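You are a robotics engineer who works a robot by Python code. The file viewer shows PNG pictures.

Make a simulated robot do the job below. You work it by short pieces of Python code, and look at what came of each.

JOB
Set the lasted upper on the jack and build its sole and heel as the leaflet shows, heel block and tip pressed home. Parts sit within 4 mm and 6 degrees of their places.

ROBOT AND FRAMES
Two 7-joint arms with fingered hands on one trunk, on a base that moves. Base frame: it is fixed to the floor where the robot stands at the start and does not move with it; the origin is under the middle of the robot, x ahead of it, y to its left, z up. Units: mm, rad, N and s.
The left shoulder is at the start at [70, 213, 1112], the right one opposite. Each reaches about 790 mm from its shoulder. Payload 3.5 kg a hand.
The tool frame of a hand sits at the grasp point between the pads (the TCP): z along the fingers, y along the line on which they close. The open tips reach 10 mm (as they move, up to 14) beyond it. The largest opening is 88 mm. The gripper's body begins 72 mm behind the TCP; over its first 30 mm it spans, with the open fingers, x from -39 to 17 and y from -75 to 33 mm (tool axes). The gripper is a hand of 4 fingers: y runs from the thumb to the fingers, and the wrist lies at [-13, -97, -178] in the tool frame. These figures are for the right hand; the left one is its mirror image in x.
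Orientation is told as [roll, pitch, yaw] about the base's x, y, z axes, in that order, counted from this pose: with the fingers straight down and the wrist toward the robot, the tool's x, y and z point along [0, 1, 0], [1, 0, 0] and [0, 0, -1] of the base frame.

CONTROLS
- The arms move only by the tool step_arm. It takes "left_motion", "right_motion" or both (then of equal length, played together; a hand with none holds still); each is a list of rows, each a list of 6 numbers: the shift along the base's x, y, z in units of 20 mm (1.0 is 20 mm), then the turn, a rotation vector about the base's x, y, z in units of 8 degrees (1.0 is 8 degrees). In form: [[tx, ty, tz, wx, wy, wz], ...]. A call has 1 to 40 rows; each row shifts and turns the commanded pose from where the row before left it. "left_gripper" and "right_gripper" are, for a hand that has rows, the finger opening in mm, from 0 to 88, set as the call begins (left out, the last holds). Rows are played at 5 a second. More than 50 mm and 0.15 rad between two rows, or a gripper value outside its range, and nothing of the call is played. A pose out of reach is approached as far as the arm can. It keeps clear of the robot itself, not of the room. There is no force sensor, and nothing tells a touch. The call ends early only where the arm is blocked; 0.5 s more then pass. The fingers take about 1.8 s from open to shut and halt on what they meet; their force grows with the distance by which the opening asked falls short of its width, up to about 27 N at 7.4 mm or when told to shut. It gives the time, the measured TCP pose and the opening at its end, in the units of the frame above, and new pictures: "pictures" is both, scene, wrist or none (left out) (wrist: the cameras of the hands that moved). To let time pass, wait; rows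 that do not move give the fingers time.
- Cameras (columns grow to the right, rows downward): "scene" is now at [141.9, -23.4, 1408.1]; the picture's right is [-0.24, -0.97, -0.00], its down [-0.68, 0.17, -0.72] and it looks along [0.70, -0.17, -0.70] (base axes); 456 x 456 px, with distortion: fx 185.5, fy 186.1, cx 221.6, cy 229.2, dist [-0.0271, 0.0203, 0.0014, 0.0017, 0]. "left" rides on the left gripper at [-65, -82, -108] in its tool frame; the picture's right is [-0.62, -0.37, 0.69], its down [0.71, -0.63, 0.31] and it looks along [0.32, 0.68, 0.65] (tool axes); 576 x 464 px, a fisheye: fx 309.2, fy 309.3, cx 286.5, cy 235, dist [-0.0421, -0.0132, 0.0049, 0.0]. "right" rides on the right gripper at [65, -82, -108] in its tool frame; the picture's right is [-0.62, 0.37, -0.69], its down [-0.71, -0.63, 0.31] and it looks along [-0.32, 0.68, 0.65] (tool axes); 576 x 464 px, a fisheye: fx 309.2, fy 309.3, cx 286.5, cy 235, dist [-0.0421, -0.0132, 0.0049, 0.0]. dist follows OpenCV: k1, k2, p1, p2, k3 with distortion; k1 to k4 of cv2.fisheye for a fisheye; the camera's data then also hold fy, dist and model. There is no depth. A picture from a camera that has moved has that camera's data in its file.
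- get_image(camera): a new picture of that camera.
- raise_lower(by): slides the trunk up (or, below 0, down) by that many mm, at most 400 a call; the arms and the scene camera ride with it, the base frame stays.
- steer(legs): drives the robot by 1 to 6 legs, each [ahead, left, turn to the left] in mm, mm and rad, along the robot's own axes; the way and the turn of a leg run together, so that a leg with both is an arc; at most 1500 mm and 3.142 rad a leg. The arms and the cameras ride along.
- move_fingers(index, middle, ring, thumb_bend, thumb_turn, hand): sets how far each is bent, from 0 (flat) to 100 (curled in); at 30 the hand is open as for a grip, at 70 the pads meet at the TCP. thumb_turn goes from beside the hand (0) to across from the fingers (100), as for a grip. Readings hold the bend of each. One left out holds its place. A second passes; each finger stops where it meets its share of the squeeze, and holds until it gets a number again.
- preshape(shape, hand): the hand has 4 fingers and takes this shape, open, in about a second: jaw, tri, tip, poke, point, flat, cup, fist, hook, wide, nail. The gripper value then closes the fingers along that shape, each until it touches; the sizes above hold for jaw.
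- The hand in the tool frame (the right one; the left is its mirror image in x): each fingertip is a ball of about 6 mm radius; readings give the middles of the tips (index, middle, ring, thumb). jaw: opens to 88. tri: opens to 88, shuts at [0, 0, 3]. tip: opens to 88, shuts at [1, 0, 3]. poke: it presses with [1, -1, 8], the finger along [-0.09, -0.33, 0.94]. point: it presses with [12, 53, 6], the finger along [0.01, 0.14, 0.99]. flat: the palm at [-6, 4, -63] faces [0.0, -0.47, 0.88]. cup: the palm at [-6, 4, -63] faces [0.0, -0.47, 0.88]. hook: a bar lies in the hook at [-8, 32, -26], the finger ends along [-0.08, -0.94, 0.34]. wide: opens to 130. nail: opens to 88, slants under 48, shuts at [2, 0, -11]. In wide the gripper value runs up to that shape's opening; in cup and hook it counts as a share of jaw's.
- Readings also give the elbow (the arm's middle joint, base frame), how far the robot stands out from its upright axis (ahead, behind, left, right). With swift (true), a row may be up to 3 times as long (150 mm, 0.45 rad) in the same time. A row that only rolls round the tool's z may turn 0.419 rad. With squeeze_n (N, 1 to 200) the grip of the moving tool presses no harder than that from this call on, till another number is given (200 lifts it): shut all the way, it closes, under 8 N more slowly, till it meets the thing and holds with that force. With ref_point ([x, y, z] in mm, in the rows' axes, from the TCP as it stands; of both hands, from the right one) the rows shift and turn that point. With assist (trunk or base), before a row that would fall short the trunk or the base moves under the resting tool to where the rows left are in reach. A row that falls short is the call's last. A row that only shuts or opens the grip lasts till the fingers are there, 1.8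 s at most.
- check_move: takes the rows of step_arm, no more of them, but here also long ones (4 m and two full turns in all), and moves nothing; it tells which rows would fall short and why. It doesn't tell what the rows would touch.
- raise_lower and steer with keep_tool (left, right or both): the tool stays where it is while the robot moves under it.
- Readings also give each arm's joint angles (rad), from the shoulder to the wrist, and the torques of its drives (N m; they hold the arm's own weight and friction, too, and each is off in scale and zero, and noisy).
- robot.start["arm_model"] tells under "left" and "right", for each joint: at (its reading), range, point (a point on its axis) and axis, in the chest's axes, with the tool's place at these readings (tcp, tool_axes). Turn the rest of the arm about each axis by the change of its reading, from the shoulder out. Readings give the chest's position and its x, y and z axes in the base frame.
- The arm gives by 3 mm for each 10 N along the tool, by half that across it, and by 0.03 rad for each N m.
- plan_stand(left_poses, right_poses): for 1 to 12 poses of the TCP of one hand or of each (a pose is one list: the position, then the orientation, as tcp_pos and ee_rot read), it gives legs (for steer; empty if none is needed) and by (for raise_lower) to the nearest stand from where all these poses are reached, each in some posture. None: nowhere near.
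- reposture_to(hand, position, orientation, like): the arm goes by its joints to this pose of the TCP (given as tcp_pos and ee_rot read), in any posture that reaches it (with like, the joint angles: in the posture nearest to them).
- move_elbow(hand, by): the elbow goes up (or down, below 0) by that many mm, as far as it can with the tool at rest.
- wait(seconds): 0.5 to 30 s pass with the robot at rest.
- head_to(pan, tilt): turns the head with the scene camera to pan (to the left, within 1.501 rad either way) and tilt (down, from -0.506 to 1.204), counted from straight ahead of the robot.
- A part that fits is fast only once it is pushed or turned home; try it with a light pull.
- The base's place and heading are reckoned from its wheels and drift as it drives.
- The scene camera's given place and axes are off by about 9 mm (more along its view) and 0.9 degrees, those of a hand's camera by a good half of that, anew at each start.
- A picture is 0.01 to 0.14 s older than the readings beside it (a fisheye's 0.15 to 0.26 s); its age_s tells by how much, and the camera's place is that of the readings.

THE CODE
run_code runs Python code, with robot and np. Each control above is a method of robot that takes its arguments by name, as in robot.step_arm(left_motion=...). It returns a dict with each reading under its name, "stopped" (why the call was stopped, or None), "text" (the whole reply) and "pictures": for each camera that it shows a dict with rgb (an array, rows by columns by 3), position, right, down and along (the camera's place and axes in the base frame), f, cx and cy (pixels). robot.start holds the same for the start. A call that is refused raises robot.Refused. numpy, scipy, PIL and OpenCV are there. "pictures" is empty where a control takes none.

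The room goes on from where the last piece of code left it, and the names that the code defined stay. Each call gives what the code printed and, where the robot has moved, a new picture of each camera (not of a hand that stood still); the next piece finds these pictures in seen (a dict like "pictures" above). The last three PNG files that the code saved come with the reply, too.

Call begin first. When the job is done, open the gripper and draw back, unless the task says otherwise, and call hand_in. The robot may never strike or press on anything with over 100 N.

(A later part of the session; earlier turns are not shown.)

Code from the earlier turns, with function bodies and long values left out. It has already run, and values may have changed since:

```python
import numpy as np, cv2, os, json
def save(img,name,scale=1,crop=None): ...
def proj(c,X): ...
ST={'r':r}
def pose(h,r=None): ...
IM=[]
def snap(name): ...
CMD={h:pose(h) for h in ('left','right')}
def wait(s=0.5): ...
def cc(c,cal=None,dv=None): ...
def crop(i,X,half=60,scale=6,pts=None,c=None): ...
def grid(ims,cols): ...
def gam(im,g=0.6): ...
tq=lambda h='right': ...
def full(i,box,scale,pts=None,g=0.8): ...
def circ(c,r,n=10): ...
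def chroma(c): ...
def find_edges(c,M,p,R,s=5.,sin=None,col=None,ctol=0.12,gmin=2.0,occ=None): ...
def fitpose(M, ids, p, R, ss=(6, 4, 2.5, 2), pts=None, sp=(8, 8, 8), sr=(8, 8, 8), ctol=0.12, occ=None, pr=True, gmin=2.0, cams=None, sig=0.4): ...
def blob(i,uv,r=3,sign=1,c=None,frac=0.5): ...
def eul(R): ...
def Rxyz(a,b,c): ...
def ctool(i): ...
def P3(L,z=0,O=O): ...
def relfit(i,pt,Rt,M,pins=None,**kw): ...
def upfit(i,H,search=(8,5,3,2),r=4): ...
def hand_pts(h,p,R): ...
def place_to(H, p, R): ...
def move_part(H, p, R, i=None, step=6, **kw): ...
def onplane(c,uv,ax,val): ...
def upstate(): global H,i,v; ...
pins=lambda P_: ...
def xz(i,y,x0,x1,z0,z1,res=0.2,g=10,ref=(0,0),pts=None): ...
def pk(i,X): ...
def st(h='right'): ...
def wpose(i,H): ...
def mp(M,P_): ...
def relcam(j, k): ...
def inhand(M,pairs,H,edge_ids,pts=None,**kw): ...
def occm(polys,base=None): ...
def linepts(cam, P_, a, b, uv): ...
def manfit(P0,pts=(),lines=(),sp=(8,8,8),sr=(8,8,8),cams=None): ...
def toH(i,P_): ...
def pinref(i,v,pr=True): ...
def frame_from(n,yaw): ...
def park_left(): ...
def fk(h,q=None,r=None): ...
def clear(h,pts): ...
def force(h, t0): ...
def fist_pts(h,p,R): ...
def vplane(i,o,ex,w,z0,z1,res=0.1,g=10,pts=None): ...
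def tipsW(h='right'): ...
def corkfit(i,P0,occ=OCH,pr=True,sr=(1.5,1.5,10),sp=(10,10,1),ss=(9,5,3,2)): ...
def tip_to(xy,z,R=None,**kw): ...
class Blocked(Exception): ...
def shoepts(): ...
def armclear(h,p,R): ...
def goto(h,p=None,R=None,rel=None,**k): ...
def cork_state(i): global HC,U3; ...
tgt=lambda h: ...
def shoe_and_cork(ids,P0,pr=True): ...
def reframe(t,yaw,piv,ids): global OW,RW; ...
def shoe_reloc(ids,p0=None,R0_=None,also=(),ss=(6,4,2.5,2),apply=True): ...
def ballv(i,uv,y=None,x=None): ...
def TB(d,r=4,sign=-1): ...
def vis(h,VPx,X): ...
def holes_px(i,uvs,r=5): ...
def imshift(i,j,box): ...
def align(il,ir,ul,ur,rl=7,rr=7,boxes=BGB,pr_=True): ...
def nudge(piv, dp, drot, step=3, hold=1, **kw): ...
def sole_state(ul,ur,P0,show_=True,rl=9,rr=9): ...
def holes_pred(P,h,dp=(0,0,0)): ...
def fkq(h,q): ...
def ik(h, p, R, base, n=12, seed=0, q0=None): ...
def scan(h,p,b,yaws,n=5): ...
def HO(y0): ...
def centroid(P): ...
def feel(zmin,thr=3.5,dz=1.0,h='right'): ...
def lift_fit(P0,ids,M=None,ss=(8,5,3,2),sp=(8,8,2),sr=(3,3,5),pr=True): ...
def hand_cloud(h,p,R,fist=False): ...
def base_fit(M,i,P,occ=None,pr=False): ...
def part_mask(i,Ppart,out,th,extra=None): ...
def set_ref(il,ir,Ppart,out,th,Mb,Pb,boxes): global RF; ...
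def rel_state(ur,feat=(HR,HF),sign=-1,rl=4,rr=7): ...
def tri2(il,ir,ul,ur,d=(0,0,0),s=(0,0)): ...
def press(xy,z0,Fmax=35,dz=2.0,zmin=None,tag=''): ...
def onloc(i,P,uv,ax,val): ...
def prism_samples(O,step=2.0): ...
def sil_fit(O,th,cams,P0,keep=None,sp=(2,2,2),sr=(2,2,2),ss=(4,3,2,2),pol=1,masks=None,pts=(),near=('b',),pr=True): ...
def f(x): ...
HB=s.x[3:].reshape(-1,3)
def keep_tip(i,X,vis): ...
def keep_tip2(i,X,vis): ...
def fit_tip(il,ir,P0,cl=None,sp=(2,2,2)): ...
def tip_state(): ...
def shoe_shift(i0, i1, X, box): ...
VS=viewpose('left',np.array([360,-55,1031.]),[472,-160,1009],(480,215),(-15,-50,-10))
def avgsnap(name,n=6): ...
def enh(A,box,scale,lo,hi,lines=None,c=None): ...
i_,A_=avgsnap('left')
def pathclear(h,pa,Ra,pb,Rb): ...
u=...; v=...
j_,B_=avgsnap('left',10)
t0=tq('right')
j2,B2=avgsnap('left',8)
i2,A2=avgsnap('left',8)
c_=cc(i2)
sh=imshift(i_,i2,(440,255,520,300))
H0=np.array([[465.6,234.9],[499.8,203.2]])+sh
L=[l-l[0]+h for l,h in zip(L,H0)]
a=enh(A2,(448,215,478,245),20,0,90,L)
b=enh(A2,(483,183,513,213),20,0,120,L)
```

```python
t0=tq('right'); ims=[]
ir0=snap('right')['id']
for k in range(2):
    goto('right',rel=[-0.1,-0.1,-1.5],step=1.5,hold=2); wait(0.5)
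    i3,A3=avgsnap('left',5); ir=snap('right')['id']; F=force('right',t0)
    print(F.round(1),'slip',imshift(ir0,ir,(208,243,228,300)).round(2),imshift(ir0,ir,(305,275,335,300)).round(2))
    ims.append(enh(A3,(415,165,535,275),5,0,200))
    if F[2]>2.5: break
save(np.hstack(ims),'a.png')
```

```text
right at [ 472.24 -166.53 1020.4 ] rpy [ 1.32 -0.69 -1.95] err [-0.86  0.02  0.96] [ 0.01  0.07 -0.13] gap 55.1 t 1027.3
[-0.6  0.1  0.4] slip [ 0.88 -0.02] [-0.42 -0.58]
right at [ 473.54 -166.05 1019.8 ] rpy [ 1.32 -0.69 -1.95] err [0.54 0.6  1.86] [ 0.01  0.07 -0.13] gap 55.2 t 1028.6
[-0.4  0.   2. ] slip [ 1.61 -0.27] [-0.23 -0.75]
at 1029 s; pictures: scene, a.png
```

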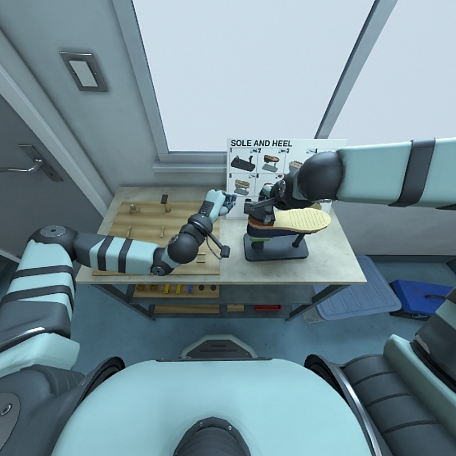

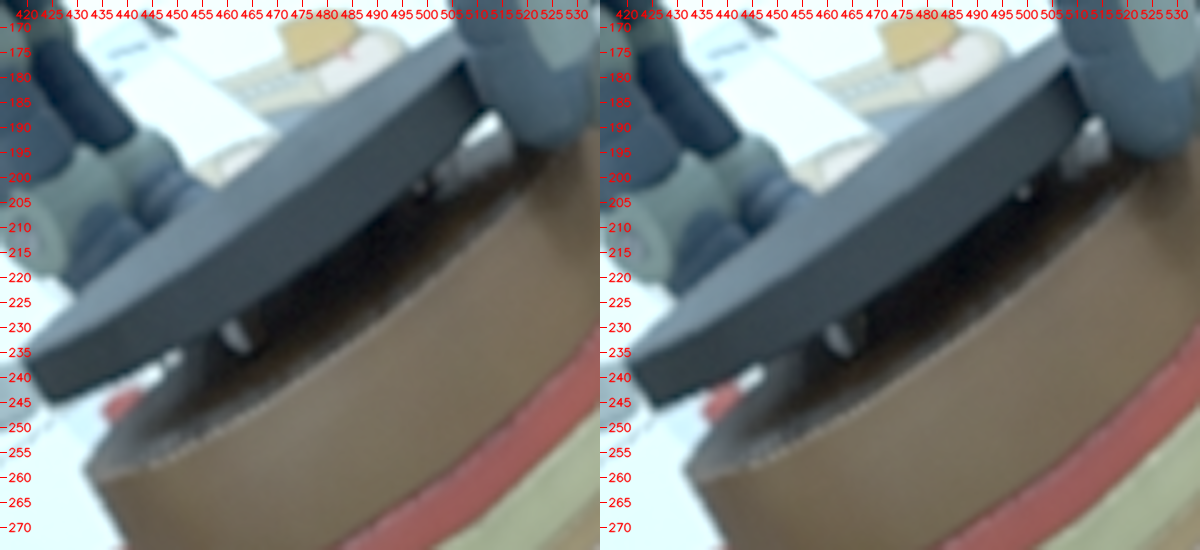

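```python
i3,A3=avgsnap('left',12)
sh2=imshift(i2,i3,(440,255,520,300)); print(sh2)
L2=[l+sh2 for l in L]
a=enh(A3,(448,218,478,248),20,0,70,L2); b=enh(A3,(483,186,513,216),20,0,70,L2)
a2=enh(A3,(448,218,478,248),20,0,30); b2=enh(A3,(483,186,513,216),20,0,30)
save(np.vstack([np.hstack([a,b]),np.hstack([a2,b2])]),'a.png')
save(full(ir,(150,150,430,400),4),'b.png')
```

```text
[-0.03 -0.12]
at 1029 s; pictures: a.png, b.png
```

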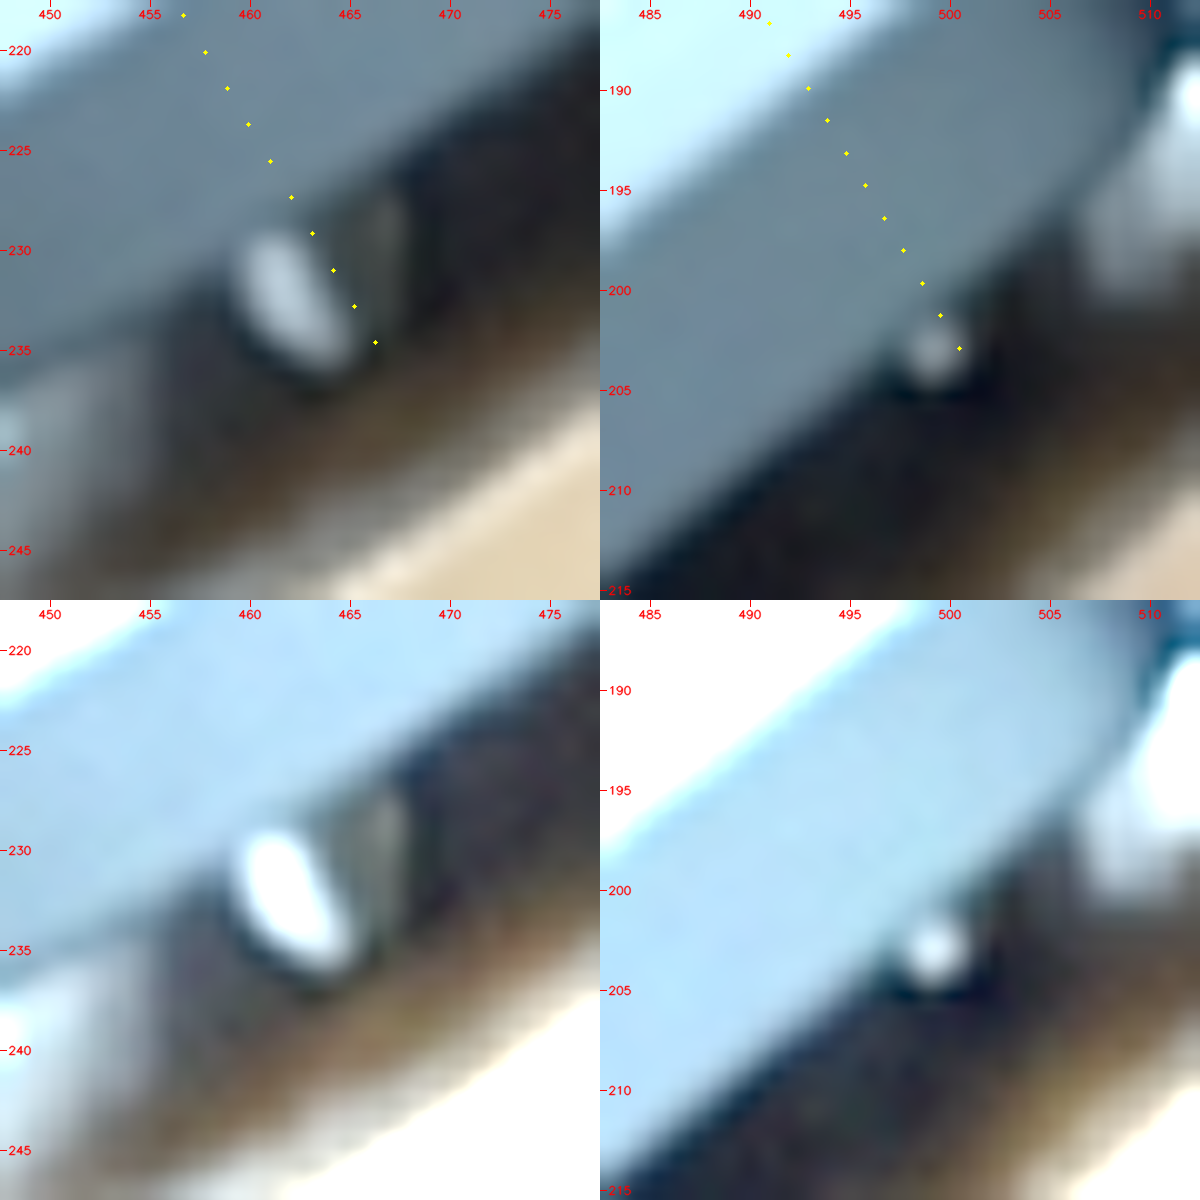

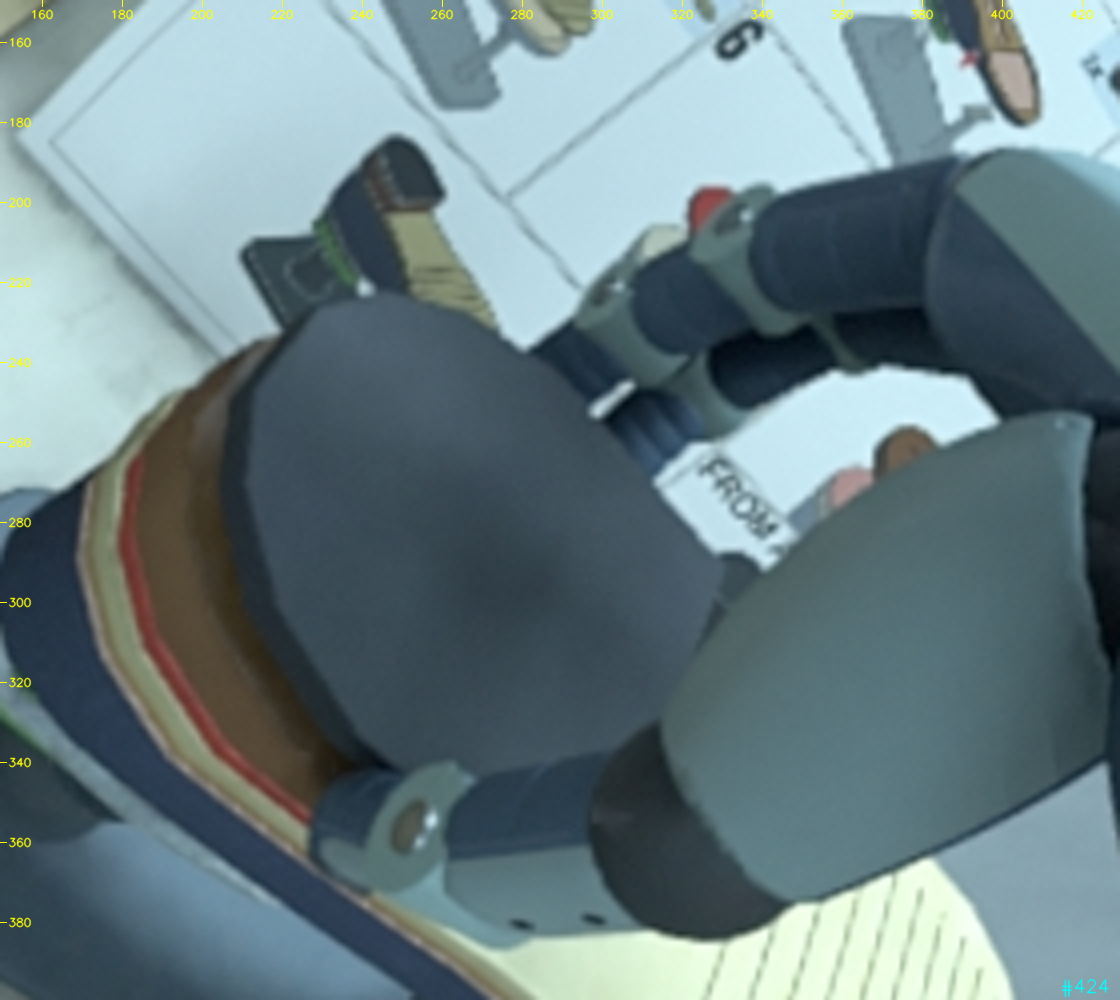

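```python
for i in range(270,372):
    c=IM[i]
    if 'position' in c:
        p=np.array(c['position'])
        if c['rgb'].shape[0]==464 and p[1]>-110: print(i,p.round(0),end=' | ')
```

```text
279 [ 457.  205. 1007.] | 280 [479. 236. 987.] | 281 [423. 214. 958.] | 282 [454. 258. 959.] | 283 [454. 259. 946.] | 284 [458. 236. 987.] | 285 [473. 109. 964.] | 286 [473.  94. 946.] | 287 [473. 101. 976.] | 288 [455. 239. 992.] | 289 [455. 250. 966.] | 290 [458. 256. 947.] | 291 [458. 256. 947.] | 292 [457. 257. 962.] | 293 [457. 257. 962.] | 294 [ 392.  -68. 1152.] | 296 [ 449.   34. 1126.] | 298 [ 449.   34. 1126.] | 300 [ 449.   34. 1126.] | 302 [ 449.   34. 1126.] | 304 [ 449.   34. 1126.] | 306 [ 449.   34. 1126.] | 308 [ 469.  356. 1024.] | 309 [ 482.  398. 1007.] | 310 [420. 376. 969.] | 311 [484. 420. 960.] | 312 [483. 420. 947.] | 313 [483. 422. 962.] | 314 [483. 422. 962.] | 315 [ 388.  348. 1152.] | 316 [ 449.   38. 1128.] | 318 [ 449.   38. 1128.] | 319 [ 387.  -93. 1124.] | 320 [ 449.   38. 1128.] | 321 [ 387.  -93. 1124.] | 322 [ 449.   38. 1128.] | 323 [ 389.  -92. 1121.] | 324 [ 449.   38. 1128.] | 325 [ 389.  -93. 1119.] | 326 [ 449.   38. 1128.] | 327 [ 387.  -91. 1117.] | 328 [ 449.   38. 1128.] | 329 [ 389.  -92. 1116.] | 330 [ 449.   38. 1128.] | 331 [ 387.  -92. 1113.] | 332 [ 449.   38. 1128.] | 333 [ 388.  -92. 1113.] | 334 [ 449.   38. 1128.] | 335 [ 388.  -92. 1113.] | 336 [ 450.   38. 1129.] | 337 [ 389.  -94. 1157.] | 338 [ 458.   24. 1001.] | 339 [ 456.   25. 1001.] | 340 [ 458.   24. 1001.] | 341 [ 458.   24. 1001.] | 342 [ 458.   24. 1001.] | 343 [ 458.   24. 1001.] | 344 [ 356.   57. 1037.] | 345 [ 356.   87. 1007.] | 346 [429. 238. 906.] | 347 [ 356.   86. 1007.] | 348 [344.  95. 959.] | 349 [429. 238. 906.] | 350 [347.  95. 946.] | 351 [348.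  91. 948.] | 352 [429. 238. 906.] | 353 [348.  92. 971.] | 354 [429. 238. 906.] | 355 [ 348.  113. 1013.] | 356 [429. 238. 906.] | 357 [ 347.  119. 1062.] | 358 [429. 238. 906.] | 359 [ 369.  -71. 1161.] | 360 [ 449.   37. 1139.] | 362 [ 449.   37. 1139.] | 363 [ 391.  -99. 1132.] | 364 [ 449.   37. 1139.] | 365 [ 392.  -99. 1129.] | 366 [ 449.   37. 1139.] | 367 [ 391.  -99. 1127.] | 368 [ 449.   37. 1139.] | 369 [ 389. -100. 1127.] | 370 [ 449.   37. 1139.] | 371 [ 391.  -99. 1131.] |
at 1029 s; pictures: none, as the robot has not moved
```

```python
X=HB.mean(0)-[0,0,12]
save(grid([gam(crop(i,X,half=60,scale=4),0.7) for i in (338,339,340,341,342,343)],3),'a.png')
save(grid([gam(crop(i,X,half=70,scale=4),0.7) for i in (328,330,332,334,336,368)],3),'b.png')
```

```text
at 1029 s; pictures: a.png, b.png
```

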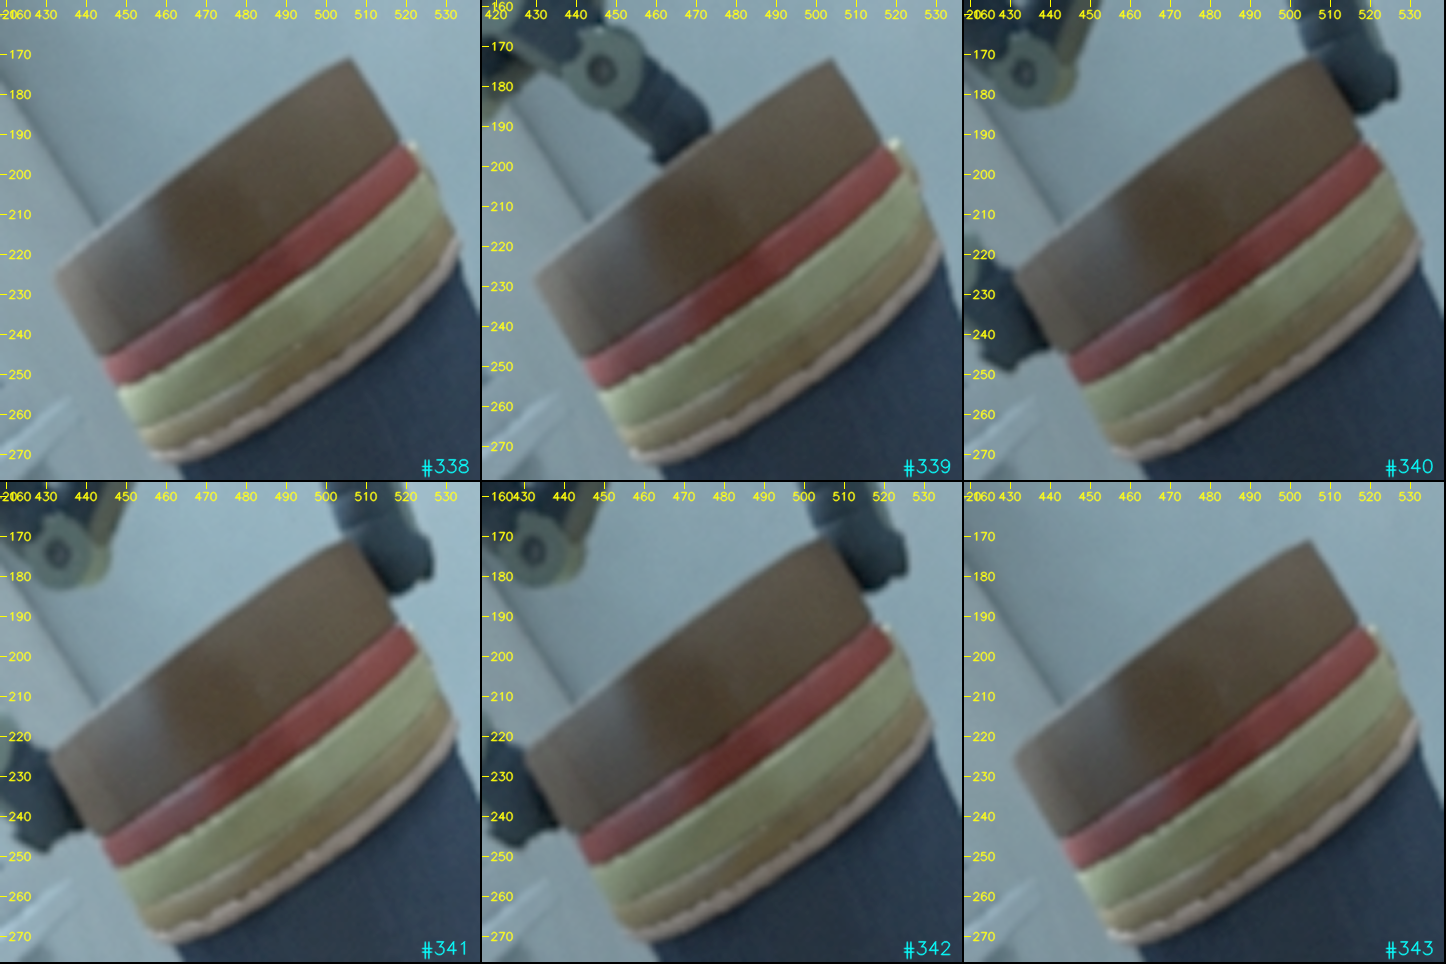

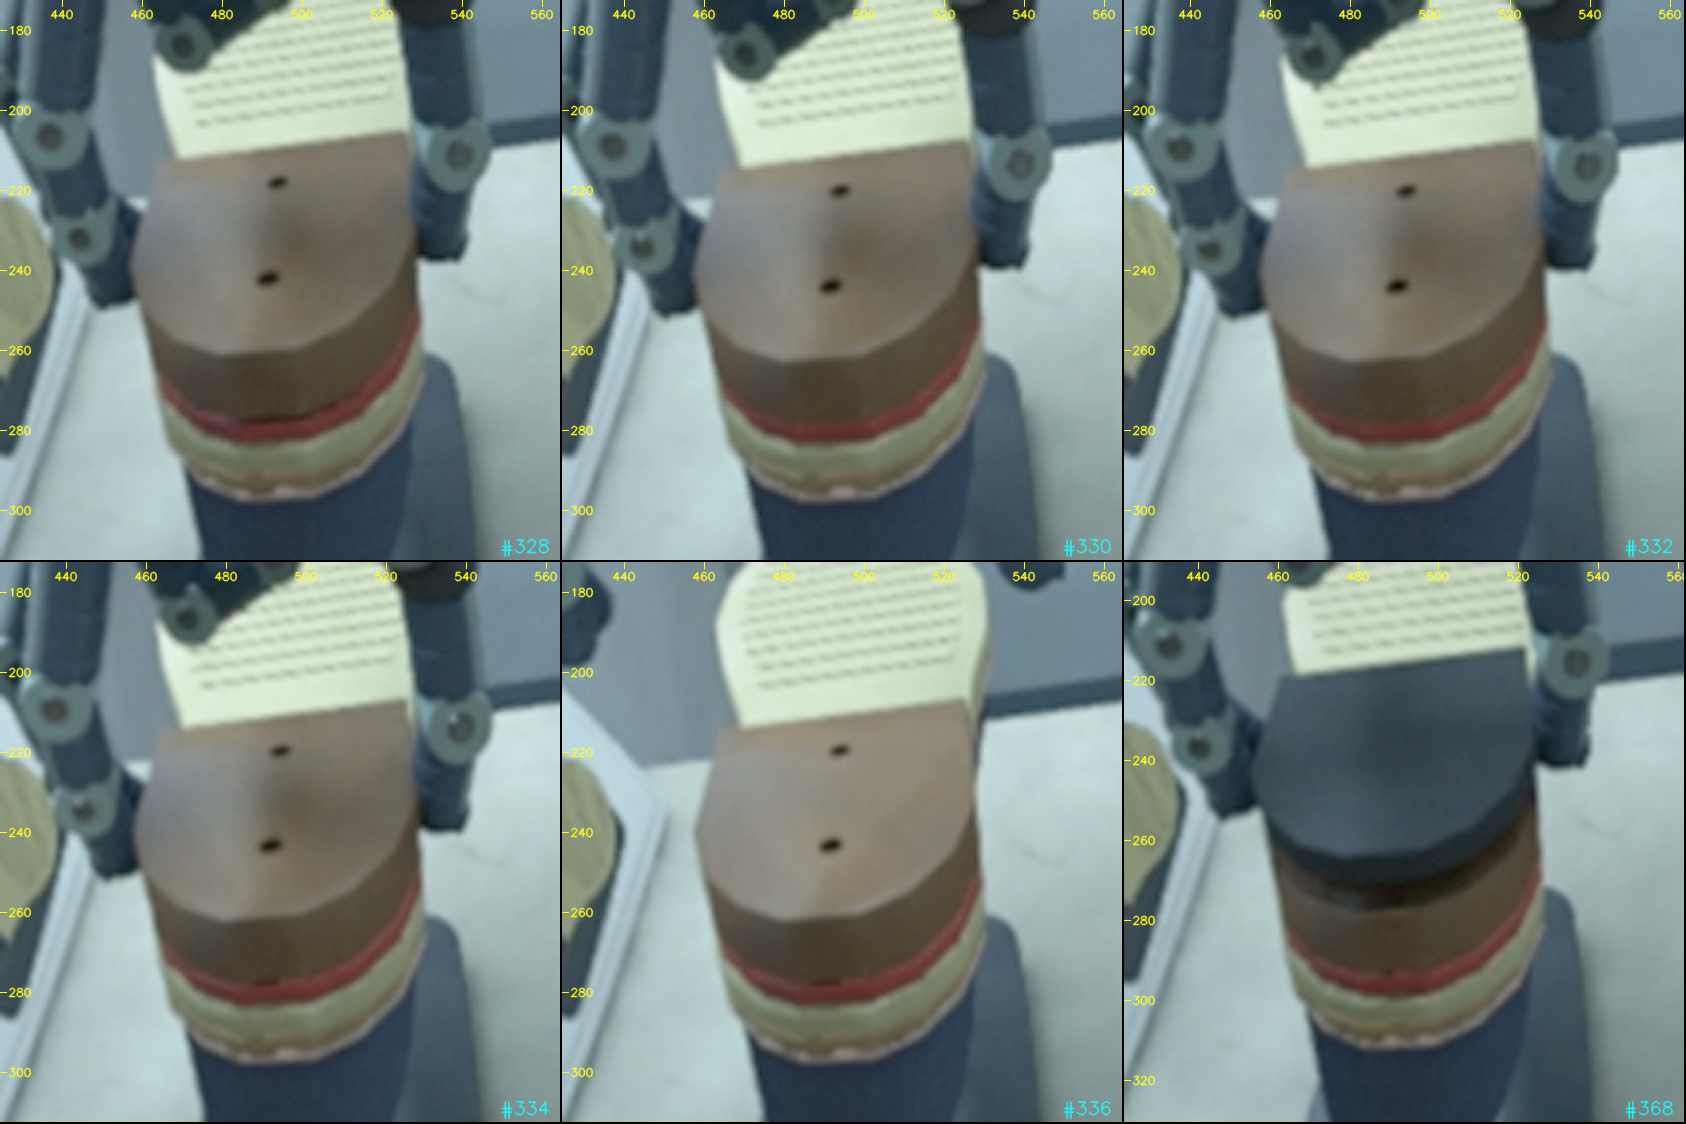

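```python
pC=CMD['right'][0].copy(); ims=[]
def pegpos(A):
    g=A.mean(2); box=(455,222,474,244); x0,y0,x1,y1=box; s=g[y0:y1,x0:x1].copy()
    return s
def rep(tag):
    i,A=avgsnap('left',4); ir=snap('right')['id']; F=force('right',t0)
    print(tag,'F',F.round(1),'rear corner',imshift(i3,i,(412,228,432,250)).round(2),'top edge',imshift(i3,i,(470,165,500,192)).round(2),'slip',imshift(ir0,ir,(208,243,228,300)).round(2),'blk in R',imshift(ir3,ir,(165,255,205,330)).round(2))
    ims.append(enh(A,(415,175,525,265),4,0,160)); return F
ir3=snap('right')['id']
for d in [(0.8,-0.8),(1.2,0),(0.8,0.8),(0,1.2),(-0.8,0.8),(-1.2,0),(-0.8,-0.8),(0,-1.2)]:
    goto('right',pC+[d[0],d[1],0],step=1,hold=2,quiet=True); wait(0.5)
    F=rep(str(d))
    if F[2]<0.7 or np.hypot(*F[:2])>2.5: break
save(grid(ims,4),'a.png')
```

```text
(0.8, -0.8) F [-1.8  1.1  1.6] rear corner [ 0.64 -0.54] top edge [0.28 0.19] slip [ 0.81 -0.58] blk in R [-1.33 -0.45]
(1.2, 0) F [-2.3  0.6  1.3] rear corner [ 0.19 -0.26] top edge [0.2  0.24] slip [0.75 0.3 ] blk in R [-1.48  0.35]
(0.8, 0.8) F [-0.9 -0.6  1.2] rear corner [-0.35 -0.05] top edge [0.07 0.25] slip [1.99 1.02] blk in R [-0.44  0.72]
(0, 1.2) F [-0.3 -0.7  1.3] rear corner [ 0.4  -0.11] top edge [0.06 0.16] slip [2.9  1.29] blk in R [0.86 0.61]
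(-0.8, 0.8) F [-0.  -0.7  0.7] rear corner [ 0.4  -0.12] top edge [0.07 0.13] slip [2.89 1.24] blk in R [0.91 0.63]
(-1.2, 0) F [0.7 0.7 1.6] rear corner [ 1.55 -0.92] top edge [0.28 0.05] slip [ 2.52 -0.47] blk in R [ 0.58 -0.71]
(-0.8, -0.8) F [1.  0.9 1.6] rear corner [ 1.56 -0.94] top edge [0.27 0.08] slip [ 2.52 -0.55] blk in R [ 0.58 -0.8 ]
(0, -1.2) F [-1.   1.2  0.9] rear corner [ 0.94 -1.08] top edge [0.3  0.07] slip [ 1.68 -0.56] blk in R [-0.67 -0.86]
at 1039 s; pictures: scene, a.png
```

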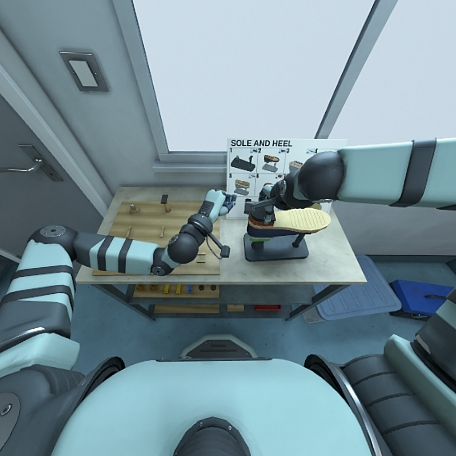

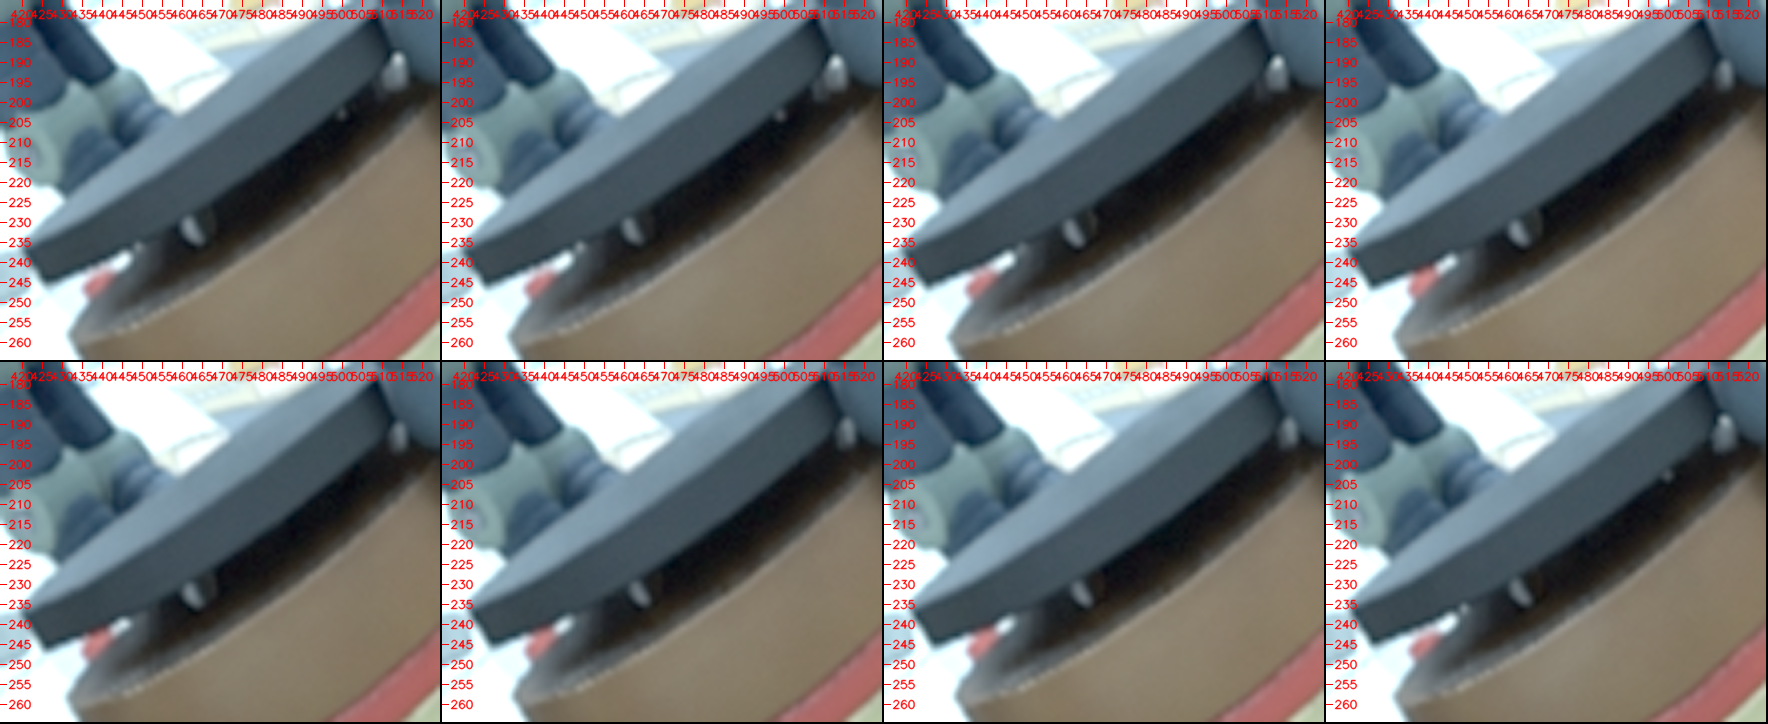

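```python
ims=[]
for d in [(0,-2.5),(1.8,-1.8),(2.5,0),(1.8,1.8),(0,2.5),(-1.8,1.8),(-2.5,0),(-1.8,-1.8)]:
    goto('right',pC+[d[0],d[1],-0.3],step=1.5,hold=2,quiet=True); wait(0.5)
    F=rep(str(d))
    if np.hypot(*F[:2])>4.5: break
goto('right',pC+[0,0,-0.3],step=1.5,hold=2,quiet=True); wait(0.5); F=rep('c')
save(grid(ims,5),'a.png')
```

```text
(0, -2.5) F [-1.3  1.9  2. ] rear corner [ 2.13 -2.3 ] top edge [0.36 0.09] slip [ 0.88 -1.29] blk in R [-2.1  -1.73]
(1.8, -1.8) F [-3.2  1.5  2.7] rear corner [ 1.61 -1.84] top edge [0.32 0.2 ] slip [0.82 0.12] blk in R [-2.37 -0.67]
(2.5, 0) F [-2.8  0.1  1.8] rear corner [ 0.57 -0.85] top edge [0.11 0.28] slip [1.79 1.56] blk in R [-1.49  0.41]
(1.8, 1.8) F [-1.4 -1.5  1.1] rear corner [-0.23  0.82] top edge [-0.05  0.22] slip [2.78 2.28] blk in R [0.51 1.15]
(0, 2.5) F [-0.4 -1.8  0.8] rear corner [-0.2   2.37] top edge [-0.07  0.13] slip [2.79 2.31] blk in R [2.49 1.77]
(-1.8, 1.8) F [ 1.1 -0.5  1.3] rear corner [0.93 1.59] top edge [ 0.09 -0.07] slip [2.72 0.22] blk in R [2.61 0.09]
(-2.5, 0) F [0.3 0.8 0.6] rear corner [2.29 0.63] top edge [ 0.22 -0.16] slip [ 1.32 -0.52] blk in R [ 1.49 -0.66]
(-1.8, -1.8) F [0.3 1.8 2.4] rear corner [ 3.12 -2.13] top edge [0.43 0.14] slip [ 2.45 -1.61] blk in R [-0.36 -2.1 ]
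c F [-0.2  0.6  1.9] rear corner [ 1.93 -1.08] top edge [0.25 0.29] slip [ 3.1  -0.81] blk in R [ 0.05 -1.25]
at 1052 s; pictures: scene
```

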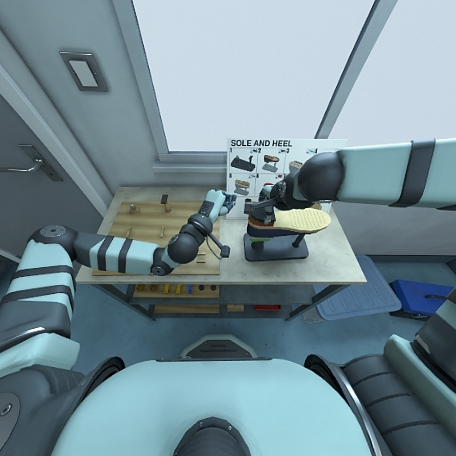

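```python
print(len(ims))
save(np.vstack([np.hstack(ims[0:3]),np.hstack(ims[3:6]),np.hstack(ims[6:9])]),'c.png')
```

```text
9
at 1052 s; pictures: c.png
```

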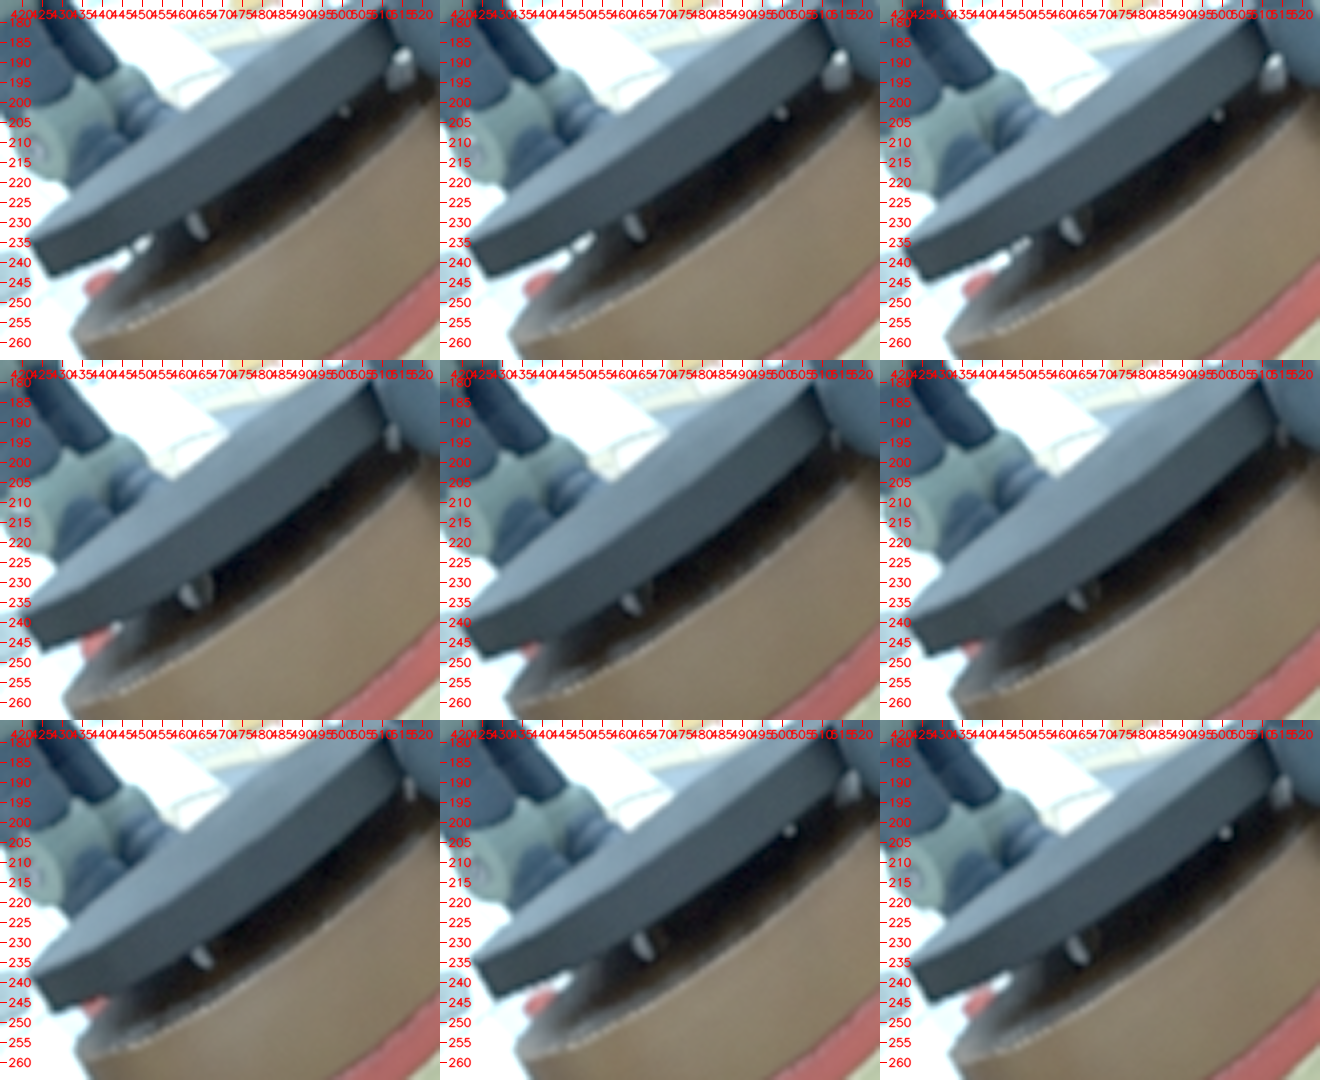

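```python
ims=[]
for d in [(-0.8,2.0,-0.3),(-0.8,1.8,-1.5),(-0.8,1.5,-2.7),(-0.8,1.3,-3.9)]:
    goto('right',pC+d,step=1.5,hold=2,quiet=True); wait(0.5)
    F=rep(str(d))
    if F[2]>3.0: break
save(np.hstack(ims),'c.png')
```

```text
(-0.8, 2.0, -0.3) F [ 0.6 -1.3 -0.7] rear corner [0.03 0.99] top edge [-0.02  0.04] slip [3.12 1.49] blk in R [1.97 1.03]
(-0.8, 1.8, -1.5) F [ 1.5 -0.6  2.1] rear corner [0.87 0.55] top edge [ 0.06 -0.04] slip [3.5  0.38] blk in R [2.46 0.24]
(-0.8, 1.5, -2.7) F [ 1.4 -0.4  2.5] rear corner [0.74 0.89] top edge [0.18 0.16] slip [ 3.78 -0.04] blk in R [2.48 0.18]
(-0.8, 1.3, -3.9) F [ 1.5 -0.2  2.2] rear corner [3.52 1.91] top edge [0.16 0.24] slip [ 8.35 -4.18] blk in R [ 3.79 -0.51]
at 1057 s; pictures: scene, right, c.png
```

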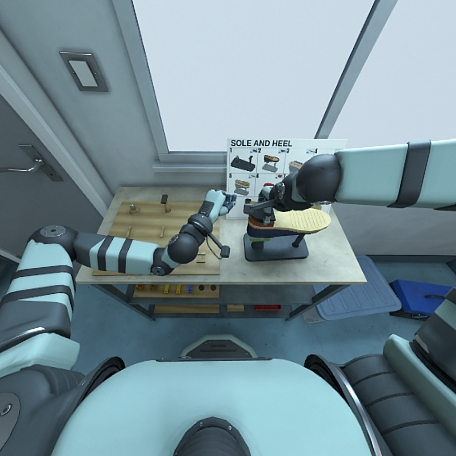

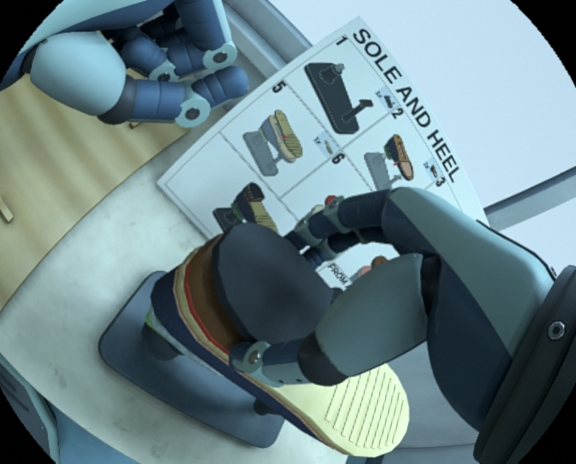

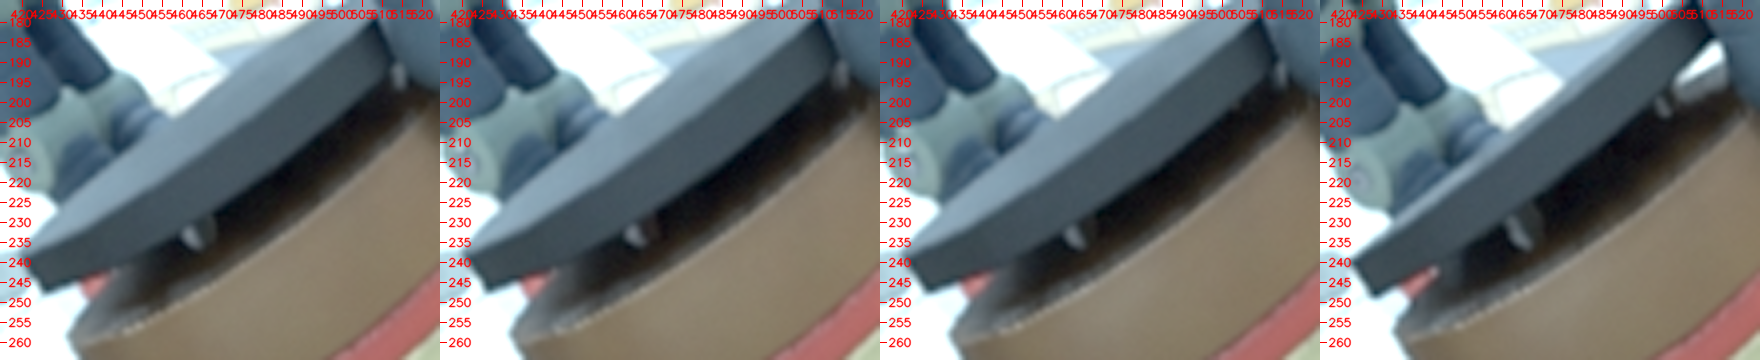

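```python
i4,A4=avgsnap('left',8); ir=snap('right')['id']
print(pose('right')[0],ST['r']['right_gripper_gap'] if 'right_gripper_gap' in ST['r'] else [k for k in ST['r'] if 'right' in k])
print(tipsW('right'))
save(enh(A4,(400,140,560,300),6,0,220),'a.png'); save(full(ir,(150,170,400,400),4),'b.png')
```

```text
[ 471.44 -165.89 1015.2 ] ['right_tcp_pos', 'right_ee_rot', 'right_finger_gap', 'right_shape', 'right_bend', 'right_fingertips', 'right_joint angles', 'right_joint torques', 'right_elbow']
[[ 503.57 -160.13 1012.31]
 [ 503.39 -174.95 1012.66]
 [ 466.34 -188.02 1068.44]
 [ 438.4  -164.36 1011.85]]
at 1057 s; pictures: a.png, b.png
```

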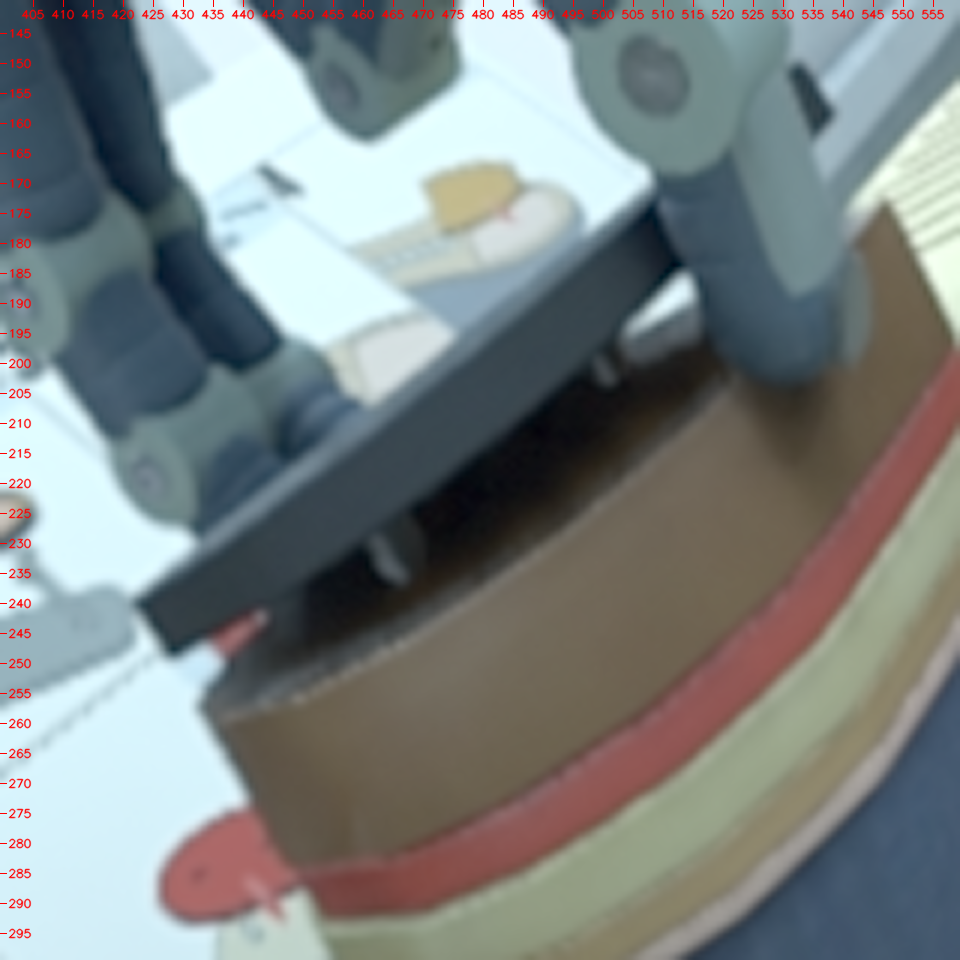

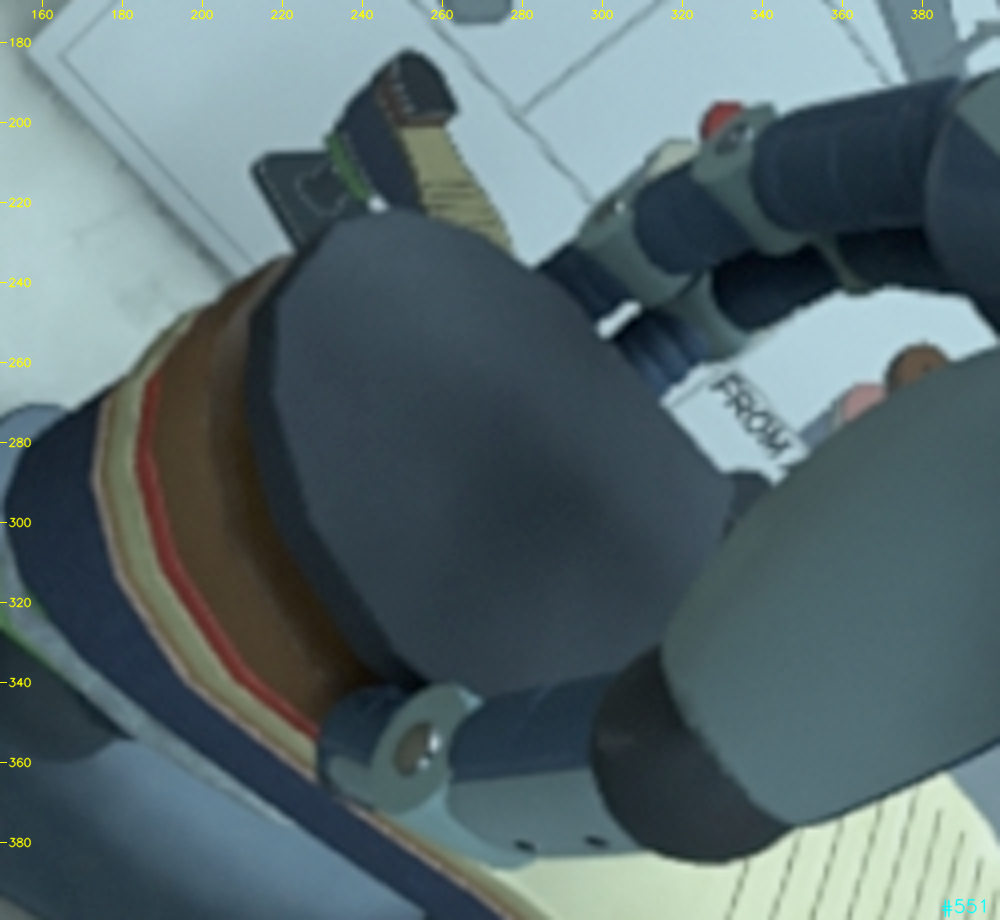

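```python
ims=[]
goto('right',rel=[1.2,0,0.6],step=1.2,hold=2,quiet=True); wait(0.5); rep('relax')
goto('right',rel=[0,0,0],grip=60,hold=4); wait(0.5); rep('open60')
i5,A5=avgsnap('left',8); ir=snap('right')['id']
save(np.hstack(ims),'c.png'); save(enh(A5,(400,140,560,300),6,0,220),'a.png'); save(full(ir,(150,170,400,400),4),'b.png')
```

```text
relax F [-0. -0.  0.] rear corner [2.61 2.51] top edge [0.16 0.21] slip [ 7.31 -3.73] blk in R [ 2.99 -0.11]
right at [ 473.63 -166.68 1014.8 ] rpy [ 1.38 -0.63 -1.83] err [ 0.24 -1.33  0.16] [ 0.07  0.12 -0.01] gap 59.7 t 1060.1
open60 F [ 0.1 -0.1 -0.1] rear corner [2.24 2.46] top edge [0.21 0.16] slip [ 7.79 -4.47] blk in R [ 3.1  -0.36]
at 1061 s; pictures: scene, right, c.png, a.png, b.png
```

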